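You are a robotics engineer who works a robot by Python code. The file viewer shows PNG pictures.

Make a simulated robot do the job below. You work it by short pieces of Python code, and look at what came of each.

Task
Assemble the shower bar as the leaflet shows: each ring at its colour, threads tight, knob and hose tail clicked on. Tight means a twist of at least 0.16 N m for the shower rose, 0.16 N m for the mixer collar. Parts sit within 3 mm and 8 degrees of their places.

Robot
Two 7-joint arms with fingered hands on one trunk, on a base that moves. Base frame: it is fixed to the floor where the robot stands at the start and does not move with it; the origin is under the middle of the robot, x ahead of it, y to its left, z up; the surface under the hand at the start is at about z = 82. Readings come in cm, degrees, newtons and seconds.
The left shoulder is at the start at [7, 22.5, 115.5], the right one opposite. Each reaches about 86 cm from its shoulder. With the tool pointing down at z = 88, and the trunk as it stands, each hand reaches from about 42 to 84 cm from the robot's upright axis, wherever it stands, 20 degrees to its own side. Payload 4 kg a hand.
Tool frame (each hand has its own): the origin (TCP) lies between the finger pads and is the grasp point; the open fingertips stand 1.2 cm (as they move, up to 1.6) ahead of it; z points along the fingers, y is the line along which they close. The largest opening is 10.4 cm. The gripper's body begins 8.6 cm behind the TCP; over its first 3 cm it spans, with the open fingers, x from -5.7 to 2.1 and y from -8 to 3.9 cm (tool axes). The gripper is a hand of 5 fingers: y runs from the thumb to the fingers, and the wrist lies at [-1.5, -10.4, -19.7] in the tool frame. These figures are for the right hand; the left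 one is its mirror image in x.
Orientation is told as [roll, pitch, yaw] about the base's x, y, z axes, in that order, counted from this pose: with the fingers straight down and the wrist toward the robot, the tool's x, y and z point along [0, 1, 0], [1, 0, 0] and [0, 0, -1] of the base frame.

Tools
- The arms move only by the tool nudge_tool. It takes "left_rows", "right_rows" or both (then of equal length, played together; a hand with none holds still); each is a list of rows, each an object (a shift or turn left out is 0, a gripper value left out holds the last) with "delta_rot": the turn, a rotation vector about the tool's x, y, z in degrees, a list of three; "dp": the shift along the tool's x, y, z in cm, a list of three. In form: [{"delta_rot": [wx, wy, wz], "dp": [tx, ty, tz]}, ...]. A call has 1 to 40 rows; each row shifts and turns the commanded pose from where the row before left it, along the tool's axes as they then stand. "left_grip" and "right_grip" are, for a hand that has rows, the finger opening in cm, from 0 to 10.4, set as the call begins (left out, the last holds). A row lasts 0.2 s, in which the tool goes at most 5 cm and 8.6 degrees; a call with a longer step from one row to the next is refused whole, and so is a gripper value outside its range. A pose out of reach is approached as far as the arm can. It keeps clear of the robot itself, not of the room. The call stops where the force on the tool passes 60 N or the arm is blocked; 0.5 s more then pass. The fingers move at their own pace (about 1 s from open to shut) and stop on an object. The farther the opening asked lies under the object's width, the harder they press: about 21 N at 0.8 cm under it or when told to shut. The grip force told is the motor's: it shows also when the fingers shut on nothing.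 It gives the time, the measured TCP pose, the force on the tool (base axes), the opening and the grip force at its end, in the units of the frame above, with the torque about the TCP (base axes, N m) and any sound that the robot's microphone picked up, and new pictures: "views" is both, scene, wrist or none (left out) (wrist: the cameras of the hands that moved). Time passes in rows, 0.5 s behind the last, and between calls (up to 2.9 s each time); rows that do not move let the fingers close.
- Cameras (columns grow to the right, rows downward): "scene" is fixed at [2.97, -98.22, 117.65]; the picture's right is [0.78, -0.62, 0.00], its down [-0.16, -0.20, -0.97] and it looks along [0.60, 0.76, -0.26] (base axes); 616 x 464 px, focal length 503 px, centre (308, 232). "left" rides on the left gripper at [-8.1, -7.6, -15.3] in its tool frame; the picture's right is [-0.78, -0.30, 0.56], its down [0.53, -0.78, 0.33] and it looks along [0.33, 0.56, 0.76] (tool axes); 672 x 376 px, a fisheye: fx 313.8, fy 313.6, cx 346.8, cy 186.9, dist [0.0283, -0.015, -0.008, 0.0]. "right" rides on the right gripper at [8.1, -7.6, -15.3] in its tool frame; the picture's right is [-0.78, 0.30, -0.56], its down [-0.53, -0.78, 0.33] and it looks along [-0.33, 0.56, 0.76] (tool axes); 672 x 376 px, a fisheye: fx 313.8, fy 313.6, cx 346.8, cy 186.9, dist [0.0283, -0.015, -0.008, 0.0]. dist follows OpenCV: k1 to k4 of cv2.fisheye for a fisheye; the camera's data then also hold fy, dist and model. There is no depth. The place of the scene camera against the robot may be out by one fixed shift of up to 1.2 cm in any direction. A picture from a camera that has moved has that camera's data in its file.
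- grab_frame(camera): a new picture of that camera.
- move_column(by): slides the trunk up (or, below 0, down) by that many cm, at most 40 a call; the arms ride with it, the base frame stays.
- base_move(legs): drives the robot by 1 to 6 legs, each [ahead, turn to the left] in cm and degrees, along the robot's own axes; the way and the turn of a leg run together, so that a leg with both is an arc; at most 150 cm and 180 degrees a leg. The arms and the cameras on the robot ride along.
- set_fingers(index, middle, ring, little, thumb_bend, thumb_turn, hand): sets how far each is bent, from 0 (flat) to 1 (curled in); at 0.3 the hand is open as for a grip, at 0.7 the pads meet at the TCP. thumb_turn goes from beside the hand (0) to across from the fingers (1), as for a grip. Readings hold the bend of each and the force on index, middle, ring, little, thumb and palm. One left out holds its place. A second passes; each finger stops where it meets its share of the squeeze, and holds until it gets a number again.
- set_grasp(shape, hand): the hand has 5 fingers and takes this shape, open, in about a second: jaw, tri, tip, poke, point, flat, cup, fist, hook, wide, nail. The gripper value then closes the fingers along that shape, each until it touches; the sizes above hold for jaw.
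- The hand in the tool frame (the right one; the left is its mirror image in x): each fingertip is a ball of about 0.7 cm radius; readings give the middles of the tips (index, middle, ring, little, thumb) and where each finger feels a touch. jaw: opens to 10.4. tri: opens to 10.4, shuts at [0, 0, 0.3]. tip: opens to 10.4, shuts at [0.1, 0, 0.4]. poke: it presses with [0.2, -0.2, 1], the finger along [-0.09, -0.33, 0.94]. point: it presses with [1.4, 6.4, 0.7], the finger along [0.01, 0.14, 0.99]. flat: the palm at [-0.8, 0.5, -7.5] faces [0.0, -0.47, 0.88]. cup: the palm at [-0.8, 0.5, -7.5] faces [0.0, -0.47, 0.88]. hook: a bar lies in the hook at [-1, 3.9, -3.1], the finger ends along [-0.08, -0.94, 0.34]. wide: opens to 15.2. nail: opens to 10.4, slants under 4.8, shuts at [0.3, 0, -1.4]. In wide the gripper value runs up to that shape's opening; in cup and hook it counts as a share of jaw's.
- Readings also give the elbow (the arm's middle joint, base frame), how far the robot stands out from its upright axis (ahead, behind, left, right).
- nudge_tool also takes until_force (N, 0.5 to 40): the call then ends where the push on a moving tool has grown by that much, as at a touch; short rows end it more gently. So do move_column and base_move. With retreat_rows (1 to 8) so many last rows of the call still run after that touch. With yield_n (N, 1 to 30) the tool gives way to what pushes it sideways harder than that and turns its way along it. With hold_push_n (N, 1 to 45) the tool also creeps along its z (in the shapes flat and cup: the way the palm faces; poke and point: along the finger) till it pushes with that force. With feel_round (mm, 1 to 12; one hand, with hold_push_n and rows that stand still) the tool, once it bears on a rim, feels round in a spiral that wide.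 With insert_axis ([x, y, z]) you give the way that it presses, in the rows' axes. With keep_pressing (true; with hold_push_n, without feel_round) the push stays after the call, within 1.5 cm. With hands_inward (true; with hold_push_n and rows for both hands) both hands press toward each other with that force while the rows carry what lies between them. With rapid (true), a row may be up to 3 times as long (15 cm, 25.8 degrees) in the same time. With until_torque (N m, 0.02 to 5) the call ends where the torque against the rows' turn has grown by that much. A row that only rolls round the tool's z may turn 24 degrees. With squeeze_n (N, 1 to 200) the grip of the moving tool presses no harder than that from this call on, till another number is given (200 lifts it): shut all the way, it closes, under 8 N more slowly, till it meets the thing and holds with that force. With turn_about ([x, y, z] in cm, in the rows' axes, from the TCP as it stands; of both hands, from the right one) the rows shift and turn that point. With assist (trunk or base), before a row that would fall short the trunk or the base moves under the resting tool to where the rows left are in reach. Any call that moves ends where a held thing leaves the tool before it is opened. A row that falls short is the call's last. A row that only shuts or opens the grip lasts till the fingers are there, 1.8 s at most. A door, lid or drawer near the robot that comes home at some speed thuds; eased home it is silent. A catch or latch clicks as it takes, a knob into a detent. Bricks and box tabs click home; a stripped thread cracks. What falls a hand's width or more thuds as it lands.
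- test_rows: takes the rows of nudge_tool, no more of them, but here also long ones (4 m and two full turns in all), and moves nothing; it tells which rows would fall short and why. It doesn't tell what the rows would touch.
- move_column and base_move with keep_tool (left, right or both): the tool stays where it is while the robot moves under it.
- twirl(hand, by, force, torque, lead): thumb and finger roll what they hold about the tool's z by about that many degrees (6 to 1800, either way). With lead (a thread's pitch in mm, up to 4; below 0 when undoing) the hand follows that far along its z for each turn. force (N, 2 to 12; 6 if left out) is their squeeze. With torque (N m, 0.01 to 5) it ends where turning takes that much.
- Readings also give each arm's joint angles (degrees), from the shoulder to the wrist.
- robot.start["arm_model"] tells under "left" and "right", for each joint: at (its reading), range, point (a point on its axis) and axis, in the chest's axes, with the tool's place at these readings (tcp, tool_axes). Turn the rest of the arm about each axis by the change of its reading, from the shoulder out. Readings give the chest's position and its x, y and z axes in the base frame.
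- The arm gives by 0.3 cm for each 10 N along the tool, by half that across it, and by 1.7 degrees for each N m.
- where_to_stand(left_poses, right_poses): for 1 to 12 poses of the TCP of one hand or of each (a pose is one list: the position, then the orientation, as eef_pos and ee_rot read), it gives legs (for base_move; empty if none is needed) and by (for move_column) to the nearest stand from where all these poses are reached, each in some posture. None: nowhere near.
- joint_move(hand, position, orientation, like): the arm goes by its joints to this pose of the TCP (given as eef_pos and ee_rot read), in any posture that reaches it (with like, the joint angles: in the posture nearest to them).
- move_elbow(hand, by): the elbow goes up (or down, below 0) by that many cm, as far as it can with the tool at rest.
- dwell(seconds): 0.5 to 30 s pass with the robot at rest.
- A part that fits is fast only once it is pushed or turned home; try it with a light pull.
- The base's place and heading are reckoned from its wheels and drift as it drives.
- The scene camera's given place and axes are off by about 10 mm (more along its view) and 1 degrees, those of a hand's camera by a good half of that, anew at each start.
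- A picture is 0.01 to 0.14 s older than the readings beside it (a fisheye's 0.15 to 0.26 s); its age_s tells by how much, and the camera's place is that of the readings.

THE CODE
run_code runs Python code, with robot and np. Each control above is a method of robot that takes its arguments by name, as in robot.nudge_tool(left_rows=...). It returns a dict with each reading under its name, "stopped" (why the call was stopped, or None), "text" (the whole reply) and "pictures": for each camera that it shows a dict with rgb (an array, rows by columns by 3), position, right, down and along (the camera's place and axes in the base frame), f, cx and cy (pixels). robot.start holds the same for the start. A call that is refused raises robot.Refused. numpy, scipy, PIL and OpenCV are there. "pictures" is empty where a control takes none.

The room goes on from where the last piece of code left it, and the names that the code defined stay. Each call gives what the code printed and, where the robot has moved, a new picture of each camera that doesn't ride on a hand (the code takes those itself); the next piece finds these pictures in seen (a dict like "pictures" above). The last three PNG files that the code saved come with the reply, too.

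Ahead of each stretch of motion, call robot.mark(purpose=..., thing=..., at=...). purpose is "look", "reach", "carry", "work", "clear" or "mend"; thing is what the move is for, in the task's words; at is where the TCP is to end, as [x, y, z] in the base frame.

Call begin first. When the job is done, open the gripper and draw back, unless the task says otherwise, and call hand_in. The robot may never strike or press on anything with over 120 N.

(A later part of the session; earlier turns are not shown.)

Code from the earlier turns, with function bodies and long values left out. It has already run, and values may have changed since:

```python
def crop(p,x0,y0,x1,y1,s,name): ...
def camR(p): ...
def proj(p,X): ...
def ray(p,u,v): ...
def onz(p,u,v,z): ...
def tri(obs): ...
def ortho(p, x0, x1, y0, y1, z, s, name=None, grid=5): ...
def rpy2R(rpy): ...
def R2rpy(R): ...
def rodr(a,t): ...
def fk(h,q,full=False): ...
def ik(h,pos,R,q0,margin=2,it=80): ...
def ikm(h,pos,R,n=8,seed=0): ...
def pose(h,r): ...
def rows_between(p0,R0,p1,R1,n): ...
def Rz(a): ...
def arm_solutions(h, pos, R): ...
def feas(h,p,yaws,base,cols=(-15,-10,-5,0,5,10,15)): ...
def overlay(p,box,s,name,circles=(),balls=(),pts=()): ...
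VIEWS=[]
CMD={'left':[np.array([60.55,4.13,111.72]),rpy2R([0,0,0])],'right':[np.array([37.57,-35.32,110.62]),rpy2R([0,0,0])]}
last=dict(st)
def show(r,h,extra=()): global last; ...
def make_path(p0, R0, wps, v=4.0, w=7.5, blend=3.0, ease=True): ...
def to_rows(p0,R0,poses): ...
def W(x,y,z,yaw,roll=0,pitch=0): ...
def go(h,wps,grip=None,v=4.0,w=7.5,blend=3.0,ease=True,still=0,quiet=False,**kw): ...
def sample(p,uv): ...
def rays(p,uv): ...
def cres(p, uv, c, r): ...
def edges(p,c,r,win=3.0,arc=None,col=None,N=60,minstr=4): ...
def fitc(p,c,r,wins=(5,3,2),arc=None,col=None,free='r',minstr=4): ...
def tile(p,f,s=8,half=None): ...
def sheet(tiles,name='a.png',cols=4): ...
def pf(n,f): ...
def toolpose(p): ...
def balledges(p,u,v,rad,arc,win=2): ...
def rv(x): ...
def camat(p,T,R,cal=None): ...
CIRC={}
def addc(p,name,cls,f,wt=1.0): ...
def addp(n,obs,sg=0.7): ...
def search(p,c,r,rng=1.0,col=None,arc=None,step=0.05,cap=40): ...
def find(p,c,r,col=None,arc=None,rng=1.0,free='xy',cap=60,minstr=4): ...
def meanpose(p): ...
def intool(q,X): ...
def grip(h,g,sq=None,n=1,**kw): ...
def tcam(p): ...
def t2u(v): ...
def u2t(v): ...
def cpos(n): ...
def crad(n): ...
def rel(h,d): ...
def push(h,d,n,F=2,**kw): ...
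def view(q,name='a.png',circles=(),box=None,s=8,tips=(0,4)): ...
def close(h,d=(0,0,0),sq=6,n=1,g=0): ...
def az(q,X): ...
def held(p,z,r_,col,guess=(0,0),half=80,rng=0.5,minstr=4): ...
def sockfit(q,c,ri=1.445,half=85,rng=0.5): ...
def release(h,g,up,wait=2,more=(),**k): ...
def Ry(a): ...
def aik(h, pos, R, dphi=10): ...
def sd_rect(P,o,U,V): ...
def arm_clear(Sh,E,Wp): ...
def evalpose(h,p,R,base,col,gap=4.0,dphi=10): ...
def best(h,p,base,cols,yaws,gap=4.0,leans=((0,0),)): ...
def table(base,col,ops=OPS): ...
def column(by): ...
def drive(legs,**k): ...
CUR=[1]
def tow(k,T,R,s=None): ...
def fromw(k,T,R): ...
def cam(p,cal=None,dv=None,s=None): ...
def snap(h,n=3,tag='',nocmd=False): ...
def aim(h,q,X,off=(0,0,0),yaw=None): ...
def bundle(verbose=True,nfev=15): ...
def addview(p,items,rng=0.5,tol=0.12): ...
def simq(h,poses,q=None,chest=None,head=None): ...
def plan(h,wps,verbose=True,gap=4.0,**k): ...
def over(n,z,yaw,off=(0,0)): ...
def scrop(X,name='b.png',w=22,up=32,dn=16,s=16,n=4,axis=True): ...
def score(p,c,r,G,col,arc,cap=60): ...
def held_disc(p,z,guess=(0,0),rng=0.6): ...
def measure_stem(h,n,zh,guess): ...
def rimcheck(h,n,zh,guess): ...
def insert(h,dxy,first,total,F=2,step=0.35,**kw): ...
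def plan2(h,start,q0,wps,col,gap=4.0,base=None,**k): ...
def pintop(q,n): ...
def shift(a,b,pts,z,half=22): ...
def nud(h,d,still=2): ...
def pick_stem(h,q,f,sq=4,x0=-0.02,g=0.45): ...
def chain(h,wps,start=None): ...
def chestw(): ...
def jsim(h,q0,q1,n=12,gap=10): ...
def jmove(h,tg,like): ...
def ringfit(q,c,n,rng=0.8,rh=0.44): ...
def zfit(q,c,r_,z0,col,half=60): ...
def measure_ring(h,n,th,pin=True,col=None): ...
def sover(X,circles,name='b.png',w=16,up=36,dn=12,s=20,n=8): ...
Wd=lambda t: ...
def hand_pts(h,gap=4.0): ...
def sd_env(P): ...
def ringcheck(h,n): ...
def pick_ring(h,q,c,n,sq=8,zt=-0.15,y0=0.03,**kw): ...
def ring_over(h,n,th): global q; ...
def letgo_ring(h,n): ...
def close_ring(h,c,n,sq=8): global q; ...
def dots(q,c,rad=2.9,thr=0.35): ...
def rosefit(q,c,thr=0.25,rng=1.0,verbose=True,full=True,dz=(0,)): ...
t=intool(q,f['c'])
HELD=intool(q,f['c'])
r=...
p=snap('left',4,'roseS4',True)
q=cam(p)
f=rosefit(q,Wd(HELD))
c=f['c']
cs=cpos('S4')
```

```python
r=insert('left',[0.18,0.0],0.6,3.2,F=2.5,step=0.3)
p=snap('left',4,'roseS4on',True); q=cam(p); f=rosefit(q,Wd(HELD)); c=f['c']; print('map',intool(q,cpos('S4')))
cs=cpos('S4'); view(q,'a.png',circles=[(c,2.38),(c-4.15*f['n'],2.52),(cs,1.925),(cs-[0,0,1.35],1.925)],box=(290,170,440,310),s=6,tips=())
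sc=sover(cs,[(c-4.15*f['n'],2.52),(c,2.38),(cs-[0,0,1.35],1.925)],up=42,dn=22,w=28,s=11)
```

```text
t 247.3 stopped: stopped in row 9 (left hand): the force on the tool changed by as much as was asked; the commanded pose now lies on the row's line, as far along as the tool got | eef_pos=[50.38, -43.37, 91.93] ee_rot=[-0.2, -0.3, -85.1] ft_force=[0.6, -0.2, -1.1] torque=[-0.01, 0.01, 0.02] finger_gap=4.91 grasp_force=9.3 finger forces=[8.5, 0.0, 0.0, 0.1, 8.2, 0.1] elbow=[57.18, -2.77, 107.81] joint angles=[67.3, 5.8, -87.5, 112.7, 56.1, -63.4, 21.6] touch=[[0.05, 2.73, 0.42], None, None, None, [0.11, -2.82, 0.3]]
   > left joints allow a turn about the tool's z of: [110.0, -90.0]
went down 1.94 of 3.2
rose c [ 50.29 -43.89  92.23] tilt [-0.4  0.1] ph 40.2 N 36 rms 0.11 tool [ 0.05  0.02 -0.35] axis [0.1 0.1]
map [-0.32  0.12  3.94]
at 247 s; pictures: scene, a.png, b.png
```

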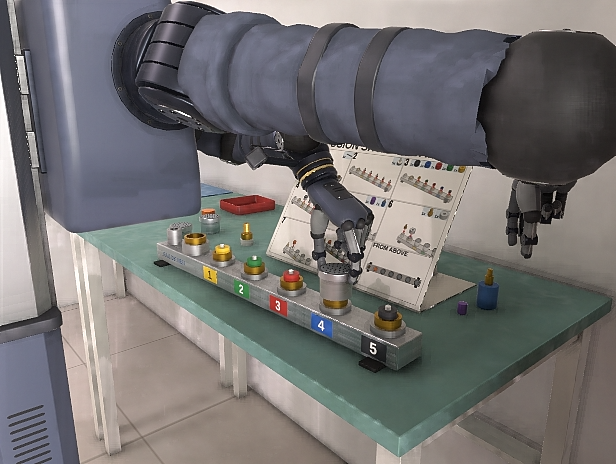

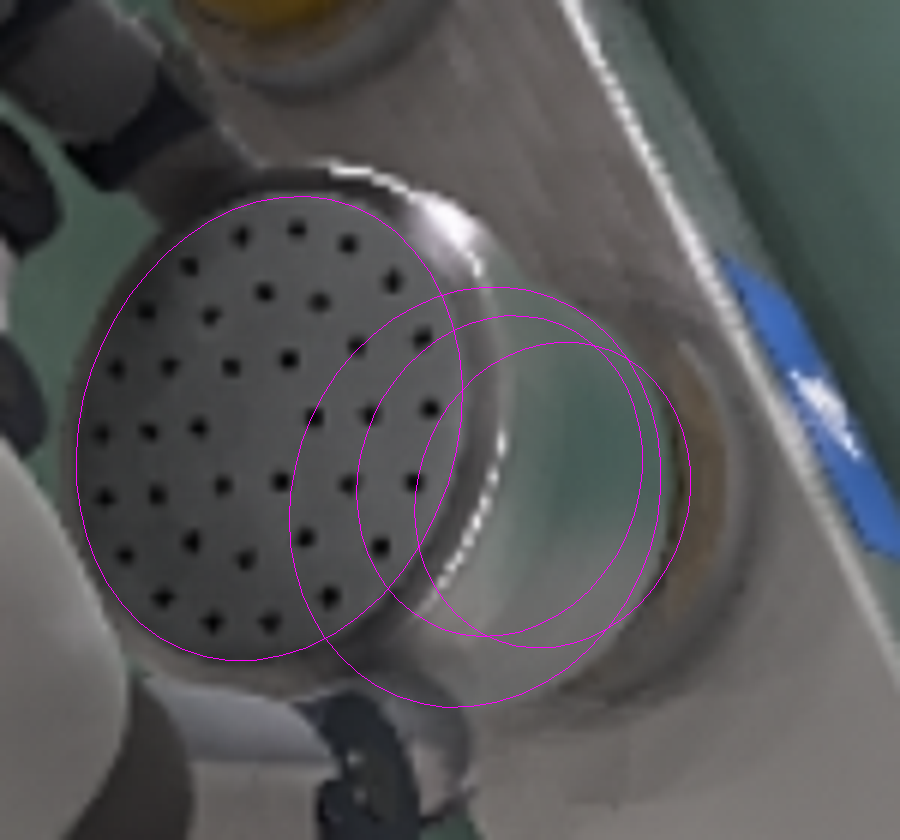

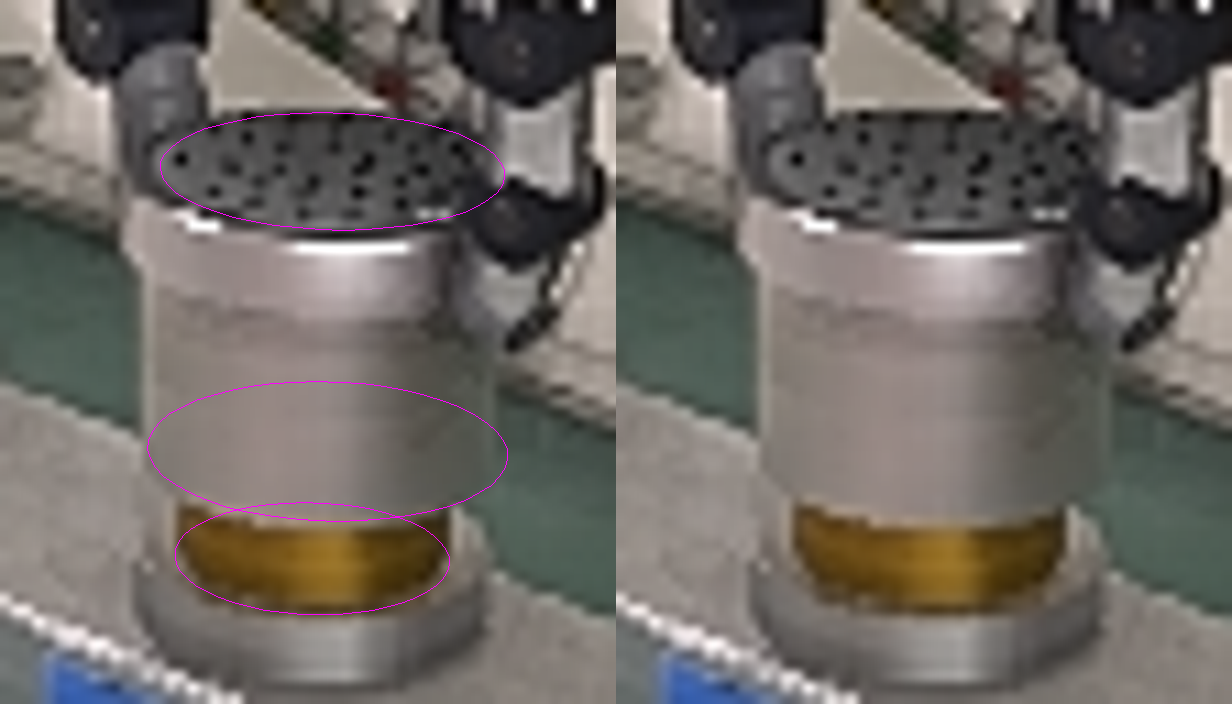

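```python
q0=cam(VIEWS[90]); fi=sockfit(q0,cpos('S4'),half=75); c0=fi['c']; print(c0-cpos('S4'))
uv=proj(q0,c0).astype(int)
a=overlay(q0,(uv[0]-35,uv[1]-50,uv[0]+65,uv[1]+50),8,None,circles=[(c0,1.925),(c0-[0,0,1.35],1.925),(c0-[0,0,1.35],2.52),(c0-[0,0,2.0],2.52)])
uv=proj(q,cs).astype(int)
b=overlay(q,(uv[0]-35,uv[1]-50,uv[0]+65,uv[1]+50),8,None,circles=[(cs-[0,0,1.35],2.52),(cs-[0,0,2.0],2.52)]); sheet([a,b],'a.png')
crop(q,0,0,672,376,2,'b.png')
for i in (90,-2,-1):
    qq=cam(VIEWS[i]); a5=az(qq,cpos('S5')); f5=find(qq,cpos('S5')+[0,0,1.0],1.34,[-1,-1,-1],rng=0.5); print(VIEWS[i]['tag'],f5['c']-cpos('S5'),f5['n'])
```

```text
[0.08 0.06 0.  ]
overS4 [-0.03  0.04  1.  ] 32
roseS4 [-0.04 -0.07  1.  ] 37
roseS4on [-0.04 -0.04  1.  ] 37
at 247 s; pictures: a.png, b.png
```

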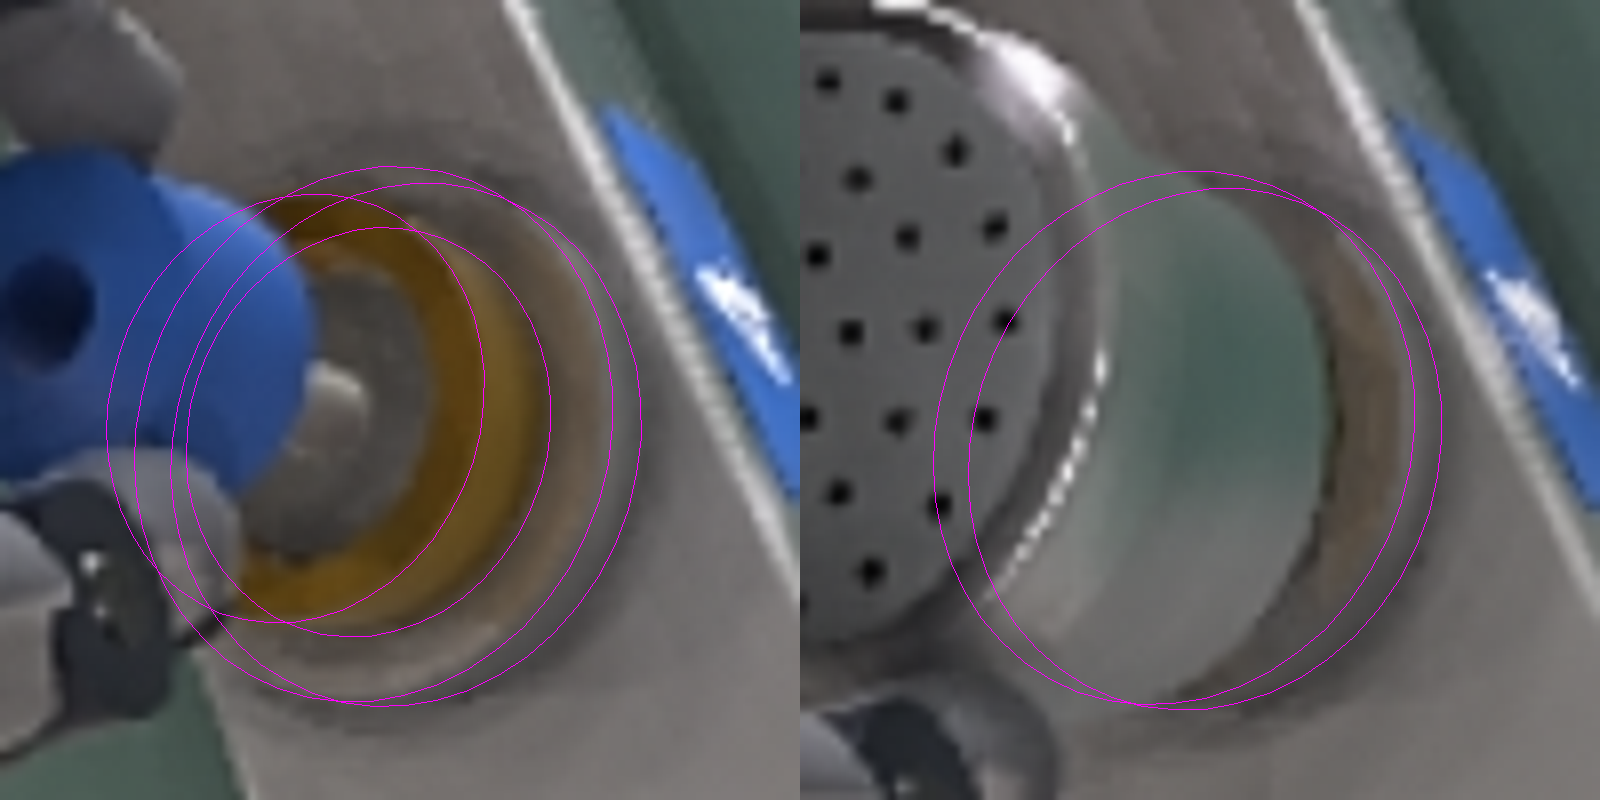

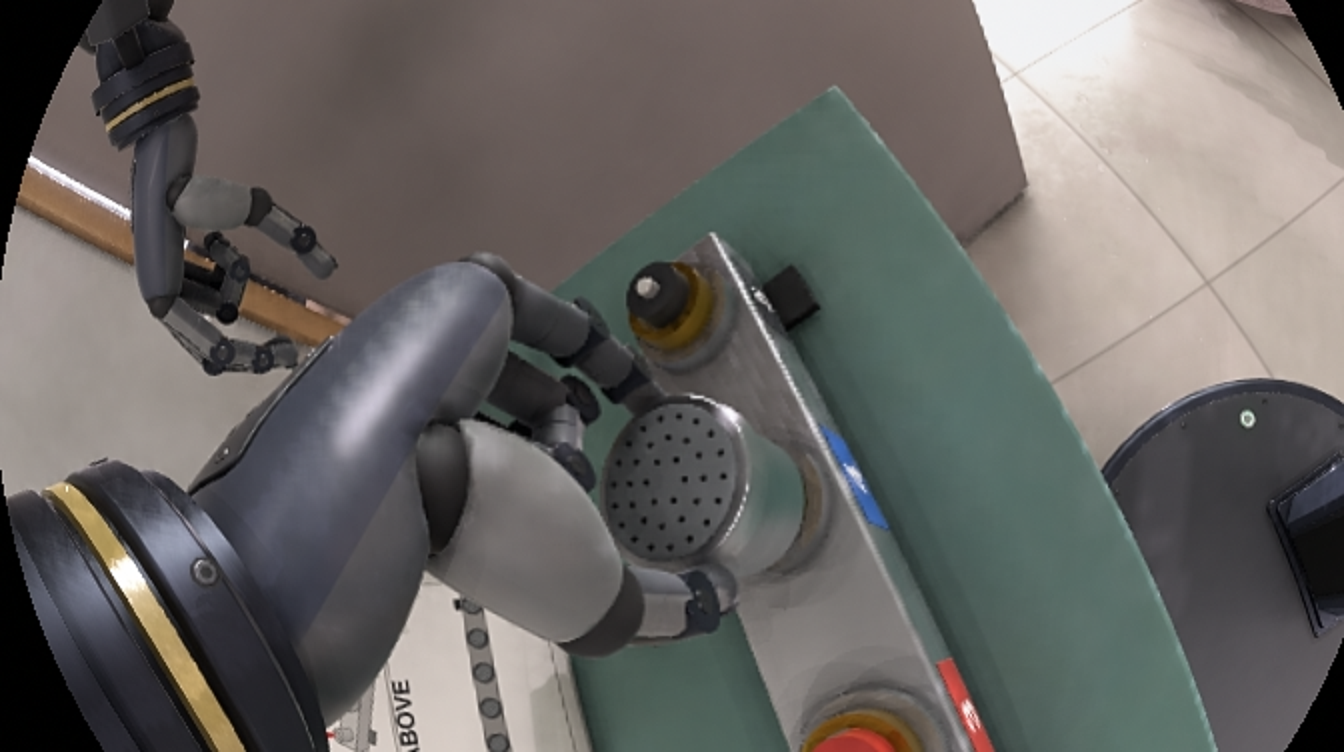

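```python
z0=last['left_eef_pos'][2]
r=robot.nudge_tool(left_rows=[{'dp':[-0.17,0.08,0.0]},{'dp':[0,0,0]}]+[{'dp':[0,0,0.12]}]*10,until_force=3.5); show(r,'left',['touch'])
CMD['left'][0]=CMD['left'][0]+CMD['left'][1]@[-0.17,0.08,z0-r['left_eef_pos'][2]]
def roselook(n,h='left',guess=None,pic=True):
    global q,f
    p=snap(h,4,'rose'+n,True); q=cam(p); f=rosefit(q,Wd(HELD) if guess is None else guess); c=f['c']; cs=cpos(n); print('map',intool(q,cs),'rose-map',(c-cs).round(2))
    if pic:
        view(q,'a.png',circles=[(c,2.38),(c-4.2*f['n'],2.53),(cs-[0,0,1.25],2.48)],box=(290,170,440,310),s=5,tips=())
        sc=sover(cs,[(c-4.2*f['n'],2.53),(c,2.38),(cs-[0,0,1.35],1.925)],up=42,dn=22,w=28,s=10)
    return f
f=roselook('S4')
```

```text
t 250.1 stopped: stopped in row 11 (left hand): the force on the tool changed by as much as was asked; the commanded pose now lies on the row's line, as far along as the tool got | eef_pos=[50.09, -43.68, 91.28] ee_rot=[-0.2, -0.3, -85.1] ft_force=[0.2, -0.5, -0.5] torque=[0.01, -0.01, -0.01] finger_gap=4.9 grasp_force=9.1 finger forces=[8.6, 0.0, 0.1, 0.0, 8.3, 0.0] elbow=[56.43, -2.66, 107.28] joint angles=[66.6, 5.6, -88.1, 112.4, 55.2, -63.0, 21.7] touch=[[-0.03, 2.73, 0.34], None, None, None, [0.02, -2.78, 0.25]]
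   > left joints allow a turn about the tool's z of: [110.0, -90.0]
   > stopped in row 11 (left hand): the force on the tool changed by as much as was asked; the commanded pose now lies on the row's line, as far along as the tool got
rose c [ 50.04 -44.15  91.62] tilt [-0.2 -0.1] ph 41.2 N 36 rms 0.14 tool [ 0.    0.05 -0.34] axis [ 0.3 -0.2]
map [-0.09 -0.08  3.34] rose-map [ 0.12 -0.1   3.69]
at 250 s; pictures: scene, a.png, b.png
```

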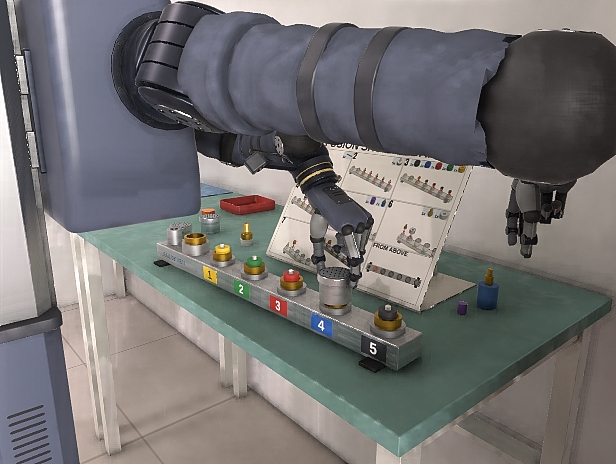

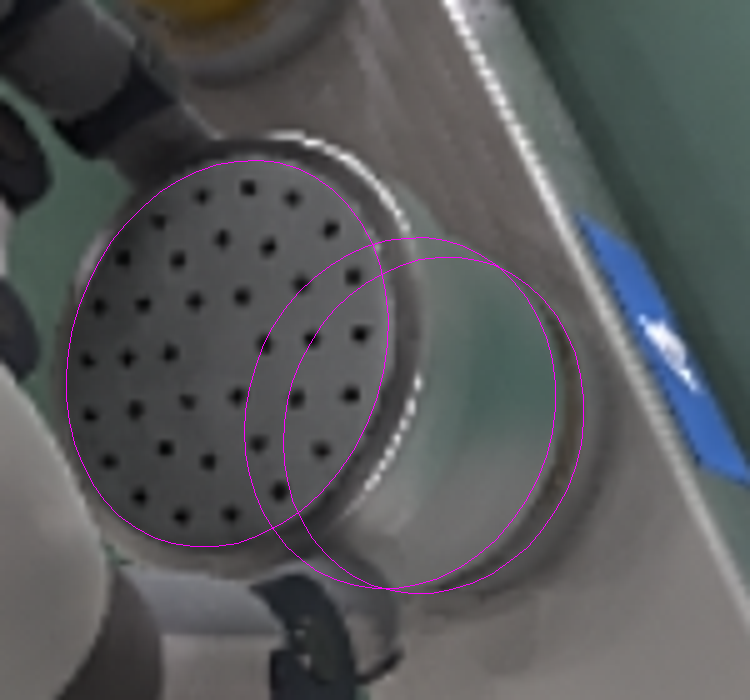

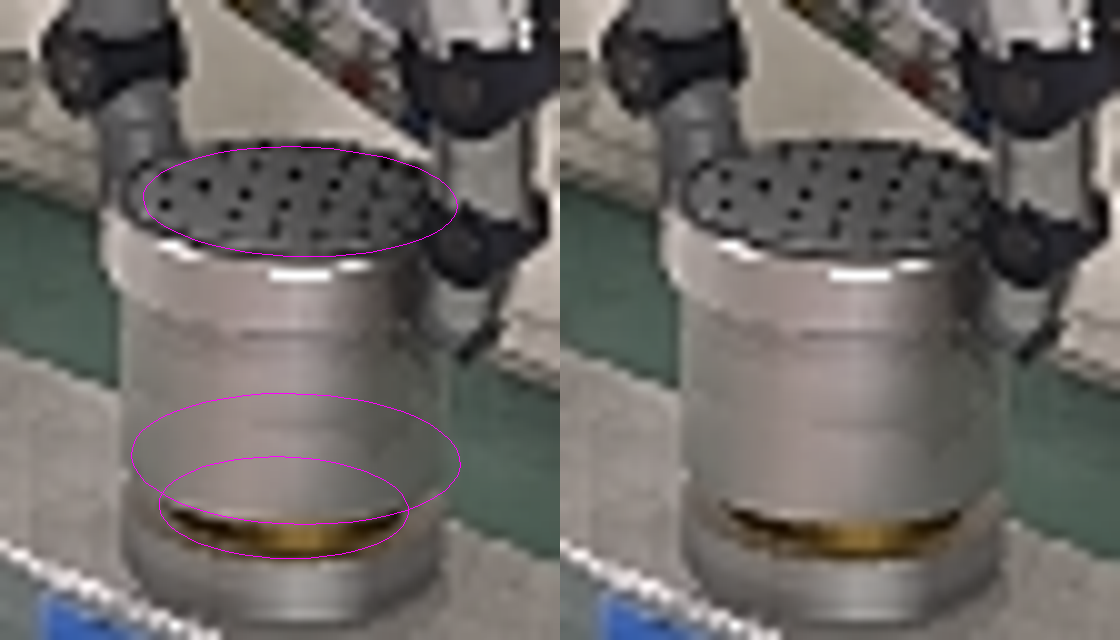

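```python
robot.mark(purpose='work',thing='shower rose',at=[49.92,-44.05,90.6])
z0=last['left_eef_pos'][2]
r=robot.twirl(hand='left',by=360,force=8,torque=0.22,lead=3); show(r,'left',['fingertips','touch'])
print({k:v for k,v in r.items() if not k.startswith(('left_','right_')) and k not in('text','pictures')})
CMD['left'][0][2]-=z0-r['left_eef_pos'][2]
f=roselook('S4',guess=f['c']-[0,0,0.3])
```

```text
t 274.4 stopped: None | eef_pos=[50.2, -43.55, 91.12] ee_rot=[-0.1, -0.3, -85.1] ft_force=[0.1, 0.3, 0.6] torque=[0.02, -0.02, -0.01] finger_gap=5.68 grasp_force=0.1 finger forces=[0.1, 0.0, 0.0, 0.0, 0.0, 0.0] elbow=[56.31, -2.7, 107.04] joint angles=[66.3, 5.6, -88.3, 112.2, 54.9, -62.8, 21.6] fingertips=[[0.06, 3.62, 0.38], [0.89, -0.31, -5.26], [2.45, -0.58, -5.94], [3.58, -0.68, -6.62], [-0.01, -3.77, 0.22]] touch=None
   > fingers rolled: 359.0
   > strokes: 12
{'stopped': None, 'time': 274.4, 'trunk travel left (down, up)': [-69.9, 24.1], 'robot x, y, heading': [19.62, -26.61, 0.4], 'stands out': [56.4, 27.0, 30.8, 61.3], 'chest position': [19.39, -26.67, 120.32], 'chest axes': [[1.0, 0.0066, -0.0002], [-0.0066, 1.0, 0.0002], [0.0002, -0.0002, 1.0]], 'fingers rolled': 359.0, 'strokes': 12}
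rose c [ 50.06 -44.07  91.39] tilt [-0.1 -0.3] ph 20.5 N 36 rms 0.11 tool [-0.01  0.06 -0.32] axis [ 0.3 -0.2]
map [-0.15  0.01  3.13] rose-map [ 0.14 -0.02  3.45]
at 274 s; pictures: scene, a.png, b.png
```

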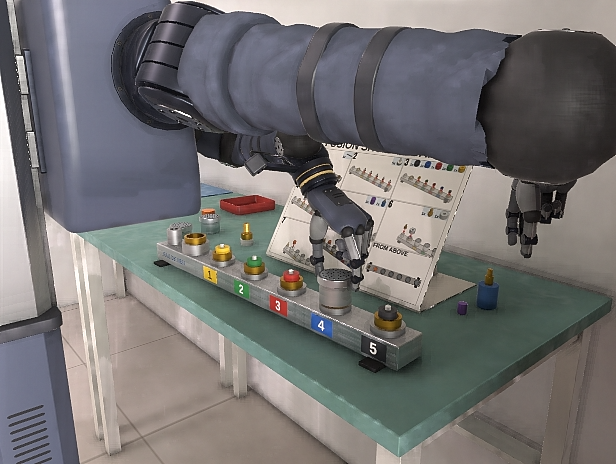

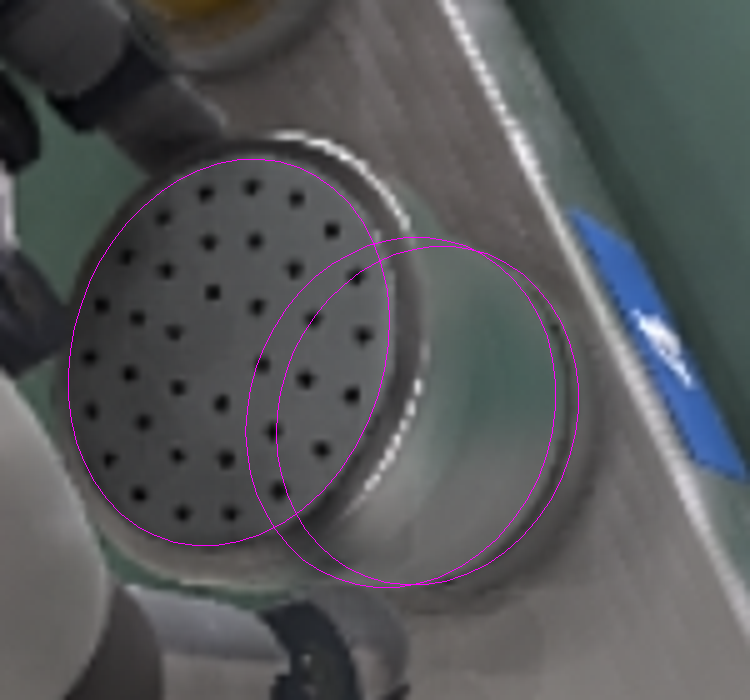

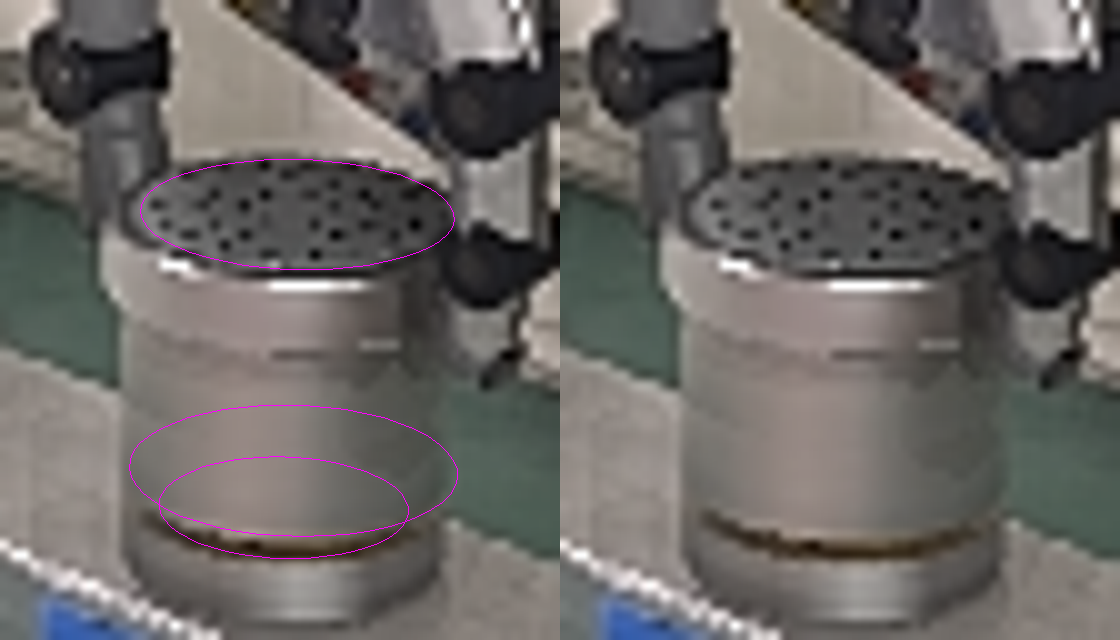

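```python
z0=last['left_eef_pos'][2]
r=robot.twirl(hand='left',by=880,force=8,torque=0.22,lead=2.5); show(r,'left',['fingertips','touch'])
CMD['left'][0][2]-=z0-r['left_eef_pos'][2]
f=roselook('S4',guess=f['c']-[0,0,0.3])
```

```text
t 302.8 stopped: the twist at the wrist rose to the torque asked for | eef_pos=[50.24, -43.53, 90.81] ee_rot=[-0.2, -0.3, -85.1] ft_force=[-0.1, -0.2, -0.7] torque=[0.0, 0.0, 0.01] finger_gap=7.31 grasp_force=0.1 finger forces=[0.1, 0.0, 0.0, 0.1, 0.0, 0.0] elbow=[56.26, -2.69, 107.18] joint angles=[66.0, 5.7, -88.6, 112.0, 54.6, -62.5, 21.4] fingertips=[[-1.15, 3.39, 0.52], [0.9, -0.35, -5.14], [2.52, -0.67, -5.84], [3.73, -0.8, -6.45], [1.32, -3.42, 0.45]] touch=None
   > fingers rolled: 435.0
   > strokes: 13
   > stopped: the twist at the wrist rose to the torque asked for
rose c [ 50.16 -44.08  91.03] tilt [-0.3  0.1] ph 41.2 N 36 rms 0.11 tool [-0.01  0.07 -0.37] axis [ 0.1 -0.1]
map [-0.23 -0.    2.72] rose-map [ 0.24 -0.03  3.09]
at 303 s; pictures: scene, a.png, b.png
```

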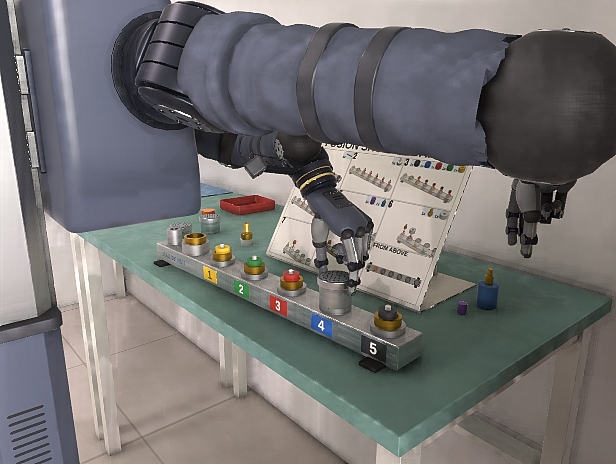

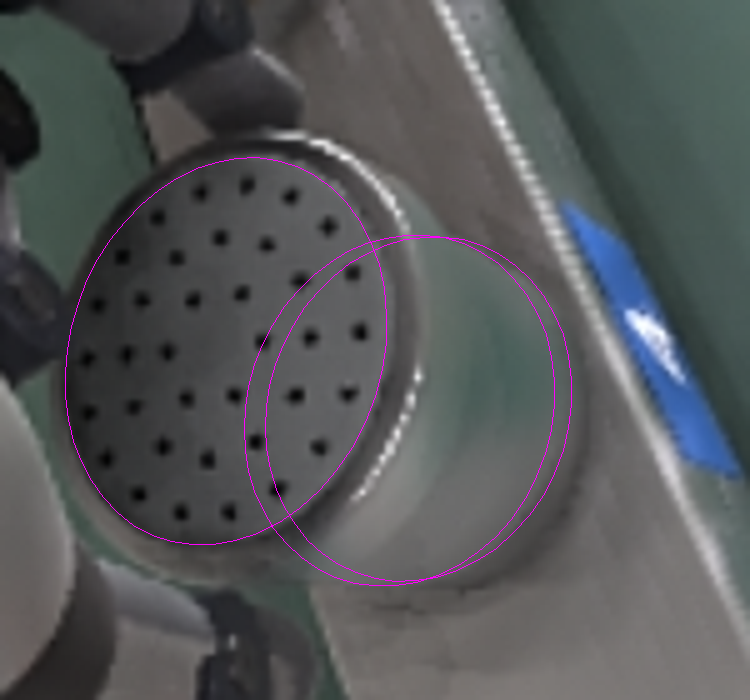

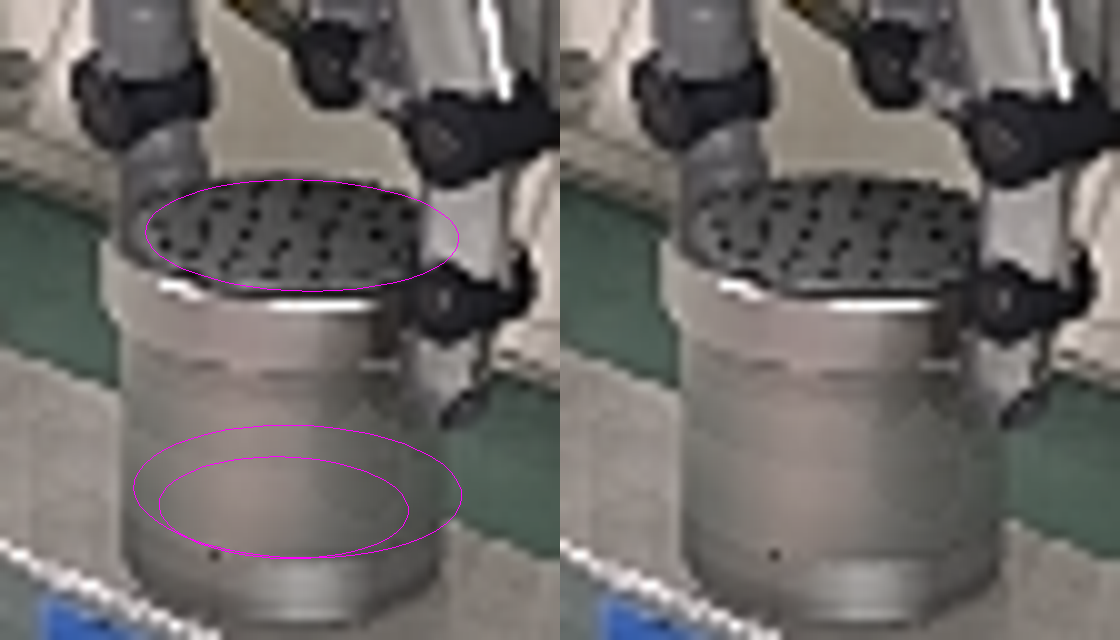

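```python
ph0=f['ph']
r=robot.nudge_tool(left_rows=[{'dp':[0,0,0]}],left_grip=6.6); show(r,'left',['fingertips'])
r=robot.nudge_tool(left_rows=[{'dp':[0,0,0]}]*4,left_grip=4.4,squeeze_n=12); show(r,'left',['fingertips','touch','mean force'])
y0=r['left_ee_rot'][2]
r=robot.nudge_tool(left_rows=[{'delta_rot':[0,0,1.0]}]*14,until_torque=0.2); show(r,'left',['fingertips','touch'])
CMD['left'][1]=Rz(r['left_ee_rot'][2]-y0)@CMD['left'][1]
f=roselook('S4',guess=f['c'],pic=False); print('turned',ph0-f['ph'])
print({k:v for k,v in robot.grab_frame(camera='left').items() if k not in ('pictures',)})
```

```text
t 303.5 stopped: None | eef_pos=[50.24, -43.54, 90.82] ee_rot=[-0.2, -0.3, -85.1] ft_force=[0.7, -0.1, 0.5] torque=[0.01, 0.04, -0.01] finger_gap=6.57 grasp_force=0.1 finger forces=[0.0, 0.0, 0.0, 0.0, 0.0, 0.0] elbow=[56.26, -2.69, 107.18] joint angles=[66.0, 5.7, -88.6, 112.0, 54.6, -62.5, 21.4] fingertips=[[0.04, 4.0, 0.39], [0.91, -0.38, -4.68], [2.43, -0.68, -5.46], [3.61, -0.79, -6.16], [0.07, -4.09, 0.29]]
   > left joints allow a turn about the tool's z of: [110.0, -90.0]
t 305.4 stopped: None | eef_pos=[50.16, -43.61, 90.71] ee_rot=[-0.2, -0.5, -85.0] ft_force=[0.3, -2.2, -0.2] torque=[-0.05, 0.02, 0.01] finger_gap=4.8 grasp_force=10.5 finger forces=[12.2, 0.1, 0.0, 0.1, 10.0, 0.1] elbow=[56.57, -2.87, 106.84] joint angles=[66.0, 5.7, -88.6, 112.0, 54.5, -62.4, 21.4] fingertips=[[-0.08, 3.1, 0.42], [0.94, -0.38, -5.68], [2.45, -0.59, -6.34], [3.58, -0.79, -6.9], [0.01, -3.32, 0.33]] touch=[[0.03, 2.58, 0.43], None, None, None, [0.0, -2.82, 0.41]] mean force=[0.19, -1.29, 0.13]
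   > left joints allow a turn about the tool's z of: [110.0, -90.0]
t 307.3 stopped: stopped in row 5 (left hand): the torque grew by the amount asked; the commanded pose is now the measured one | eef_pos=[50.18, -43.6, 90.7] ee_rot=[0.2, -0.5, -89.2] ft_force=[1.3, -1.5, 0.9] torque=[0.03, 0.0, 0.23] finger_gap=4.8 grasp_force=10.7 finger forces=[11.9, 0.1, 0.0, 0.0, 9.7, 0.0] elbow=[56.33, -2.57, 107.19] joint angles=[66.7, 5.8, -88.7, 110.9, 58.0, -60.8, 15.9] fingertips=[[0.05, 3.11, 0.45], [0.93, -0.27, -5.91], [2.57, -0.53, -6.54], [3.7, -0.61, -7.0], [-0.13, -3.39, 0.39]] touch=[[0.06, 2.66, 0.4], None, None, None, [-0.11, -2.88, 0.47]]
   > left joints allow a turn about the tool's z of: [100.0, -80.0]
   > stopped in row 5 (left hand): the torque grew by the amount asked; the commanded pose is now the measured one
rose c [ 50.01 -44.12  90.98] tilt [-0.2 -0.2] ph 41.3 N 36 rms 0.10 tool [-0.02  0.02 -0.37] axis [-0.  -0.2]
map [-0.12 -0.07  2.68] rose-map [ 0.09 -0.07  3.05]
turned -0.13390212394060086
{'stopped': None, 'text': 'taken', 'taken': ''}
at 307 s; pictures: scene
```

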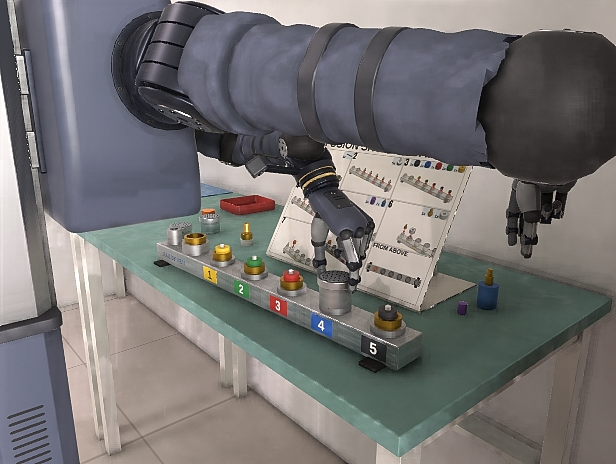

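```python
def sync(h):
    T,R=tow(CUR[0],*pose(h,last)); e=R2rpy(R); CMD[h]=[T,R]; print('sync',T,e)
sync('left')
CIRC['rose4'][0]=np.array([90.15,2.7])
for yaw in range(-60,46,10):
    print(yaw,best('left',[90.15,2.7,85.8],(19.3,-27.1,0.5),[5],[yaw],gap=7.0))
v=[v for v in VIEWS if v['tag']=='rose3h'][0]; ortho(cam(v),72,102,-14,22,81.95,28,'a.png',grid=2)
```

```text
sync [ 50.06 -44.06  90.7 ] [  0.2  -0.5 -89.1]
-60 None
-50 (0.9, 5, -50, (0, 0), 7.1, -0.2, [59, 16, -4, 33, 45, -76, -65], [54, 5, 106])
-40 (1.1, 5, -40, (0, 0), 8.6, 0.0, [54, 19, -11, 44, 48, -72, -50], [52, 6, 104])
-30 (1.3, 5, -30, (0, 0), 9.7, 0.2, [55, 30, -39, 52, 64, -60, -28], [51, 11, 105])
-20 (1.0, 5, -20, (0, 0), 8.5, -0.1, [56, 34, -48, 57, 61, -55, -9], [50, 13, 106])
-10 (0.9, 5, -10, (0, 0), 6.7, -0.2, [65, 39, -70, 62, 63, -48, 14], [51, 15, 110])
0 (0.9, 5, 0, (0, 0), 4.9, -0.2, [70, 39, -82, 64, 58, -47, 34], [51, 15, 112])
10 (0.9, 5, 10, (0, 0), 3.2, -0.3, [69, 38, -81, 66, 50, -52, 48], [52, 14, 111])
20 (0.9, 5, 20, (0, 0), 1.7, -0.2, [69, 36, -80, 65, 44, -59, 60], [52, 13, 111])
30 (0.7, 5, 30, (0, 0), 0.6, 0.0, [75, 34, -91, 64, 46, -62, 75], [54, 12, 113])
40 (-0.7, 5, 40, (0, 0), -0.8, 0.4, [69, 30, -79, 61, 38, -71, 79], [54, 11, 110])
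at 307 s; pictures: a.png
```

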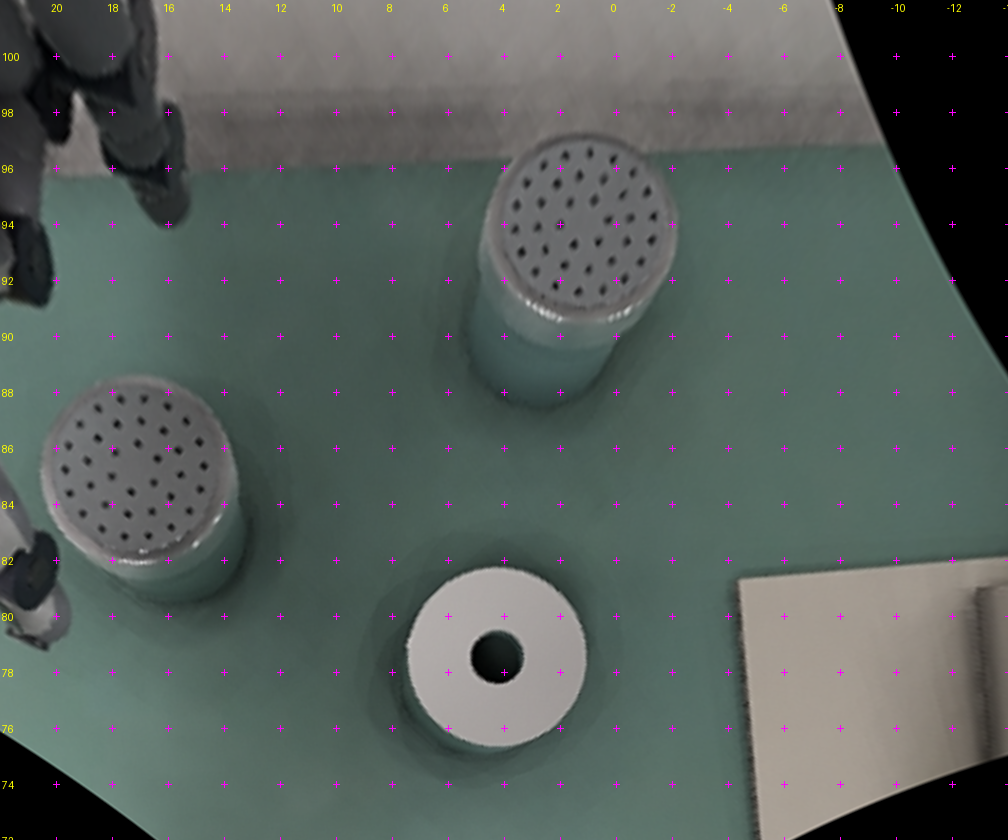

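```python
robot.mark(purpose='clear',thing='shower rose',at=[50,-44,95])
c=CMD['left'][0]; R=CMD['left'][1]
wps=[(c+[0,0,4.5],R),W(54,-26,96,-80),W(56,-3,96.5,-60),W(68,9.5,95,-40),W(83,8,92.5,-30),over('rose4',90.5,-30,(0.2,0.4))]
plan('left',wps,gap=7.2)
r=robot.nudge_tool(left_rows=[{'dp':[0,0,0]}],left_grip=7.2); show(r,'left')
robot.mark(purpose='reach',thing='shower rose',at=[90.15,2.7,85.7])
r=go('left',wps,still=3)
p=snap('left',3,'rose4h',True); q=cam(p); f=rosefit(q,cpos('rose4')); print(q['T']-CMD['left'][0]); crop(q,0,0,672,376,2,'b.png')
```

```text
rows 23 err 0.00 arm clear 10.0@22 hand 0.6@22 pt10 margin j4 7 end q [ 72.  40. -75.  58.  88. -50. -19.] elbow [ 51.  16. 113.] | every row is in reach
t 308.8 stopped: None | eef_pos=[50.15, -43.6, 90.69] ee_rot=[0.0, -0.4, -89.6] ft_force=[-0.7, 0.0, -0.6] torque=[-0.02, 0.0, 0.01] finger_gap=7.29 grasp_force=0.0 finger forces=[0.1, 0.0, 0.0, 0.1, 0.0, 0.0] elbow=[56.53, -2.73, 107.53] joint angles=[66.8, 5.7, -88.8, 110.8, 58.4, -60.7, 15.4]
   > left joints allow a turn about the tool's z of: [100.0, -80.0]
t 314.2 stopped: None | eef_pos=[90.11, 2.78, 90.81] ee_rot=[0.1, -0.1, -30.6] ft_force=[-0.7, 0.2, 0.1] torque=[-0.02, 0.03, 0.0] finger_gap=7.29 grasp_force=0.0 finger forces=[0.0, 0.0, 0.0, 0.1, 0.0, 0.1] elbow=[51.43, 15.9, 113.22] joint angles=[72.7, 40.4, -74.4, 58.3, 87.7, -50.9, -18.7]
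   > left joints allow a turn about the tool's z of: [30.0, -120.0]
rose c [90.14  2.75 85.93] tilt [ 0.1 -0.1] ph 35.3 N 36 rms 0.07 tool [ 0.49 -0.02  4.77] axis [ 0.  -0.1]
[ 0.19 -0.41  0.2 ]
at 314 s; pictures: scene, b.png
```

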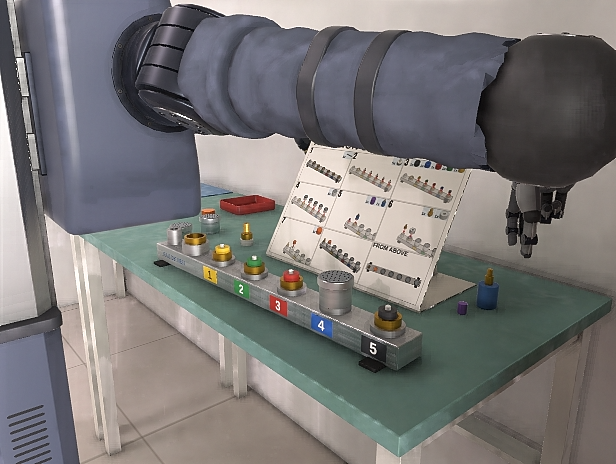

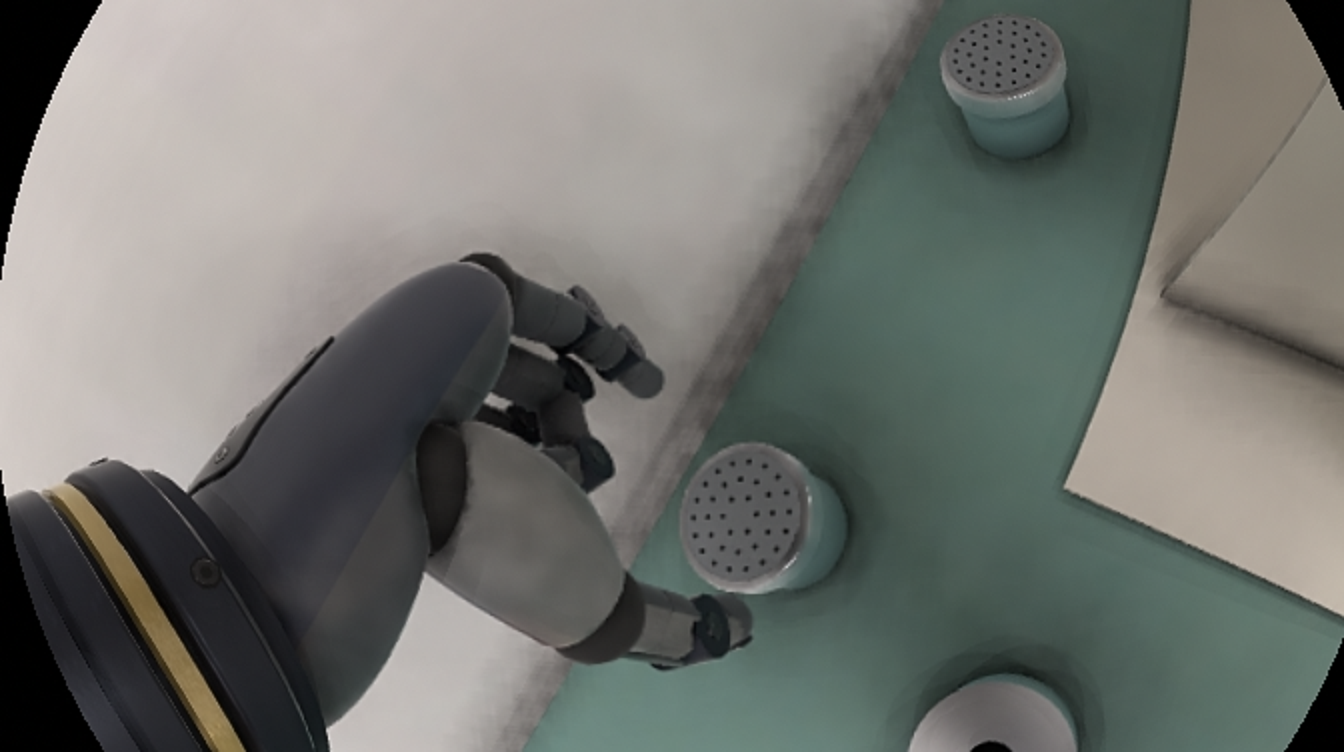

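```python
f5=rosefit(q,onz(q,501.5,27.5,86.0),thr=0.15,full=False); CIRC['rose5'][0]=f5['c'][:2].copy(); VR5=VIEWS[-1]
def pick_rose(f,h='left',k=0.85,guard=True,g=None):
    global q,HELD
    t=intool(q,f['c']); tg=rel(h,[t[0]*k,t[1]*k,t[2]+0.38])
    r=go(h,[(tg[0]+[0,0,2.2],tg[1]),tg],v=1.2,blend=1,still=2,grip=g,**({'until_force':4} if guard else {}))
    if r['stopped']: raise RuntimeError('stopped')
    p=snap(h,3,'rosepre',True); q=cam(p); f=rosefit(q,f['c']); t=intool(q,f['c'])
    if np.abs(t[:2]).max()>0.33 or abs(t[2]+0.38)>0.25 or f['N']<25:
        view(q,'a.png',circles=[(f['c'],2.38)],box=(260,150,440,320),s=4); raise RuntimeError('not centred')
    return close_rose(f,h)
def close_rose(f,h='left'):
    global q,HELD
    r=robot.nudge_tool(**{h+'_rows':[{'dp':[0,0,0]}]*5,h+'_grip':4.4},squeeze_n=9); show(r,h,['fingertips','touch','mean force'])
    p=snap(h,3,'rosegrip',True); q=cam(p); f=rosefit(q,f['c']); HELD=intool(q,f['c'])
    view(q,'a.png',circles=[(f['c'],2.38)],box=(260,150,440,320),s=4); return f
f=pick_rose(f)
```

```text
rose c [ 90.19 -19.31  86.  ] tilt [0. 0.] ph 48.8 N 36 rms 0.08 tool [-18.5   11.22   4.67] axis [-0.2 -0.1]
t 316.9 stopped: None | eef_pos=[90.27, 3.13, 85.44] ee_rot=[0.1, -0.1, -30.5] ft_force=[-0.1, -0.1, -0.3] torque=[0.0, -0.03, 0.0] finger_gap=7.29 grasp_force=0.1 finger forces=[0.0, 0.0, 0.0, 0.2, 0.1, 0.0] elbow=[51.61, 14.44, 110.61] joint angles=[67.9, 37.3, -74.1, 51.9, 89.5, -46.0, -24.5]
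   > left joints allow a turn about the tool's z of: [30.0, -110.0]
rose c [90.11  2.79 85.97] tilt [0. 0.] ph 35.5 N 35 rms 0.10 tool [ 0.17 -0.05 -0.59] axis [-0.1 -0.2]
t 318.5 stopped: None | eef_pos=[90.28, 3.16, 85.41] ee_rot=[0.1, -0.1, -30.5] ft_force=[0.9, -0.1, 0.4] torque=[0.0, 0.02, 0.0] finger_gap=4.98 grasp_force=8.9 finger forces=[8.3, 0.0, 0.1, 0.1, 8.9, 0.0] elbow=[51.61, 14.44, 110.61] joint angles=[67.9, 37.3, -74.1, 51.9, 89.5, -46.0, -24.5] fingertips=[[0.0, 3.19, 0.37], [0.84, -0.44, -5.61], [2.36, -0.62, -6.29], [3.56, -0.76, -6.87], [0.03, -3.29, 0.32]] touch=[[-0.01, 2.82, 0.13], None, None, None, [-0.12, -2.78, 0.3]] mean force=[-0.17, -0.2, 0.06]
   > left joints allow a turn about the tool's z of: [30.0, -110.0]
rose c [90.21  2.68 85.99] tilt [-0.3 -1.3] ph 35.4 N 36 rms 0.10 tool [ 0.09  0.1  -0.63] axis [0.3 1.1]
at 319 s; pictures: scene, a.png
```

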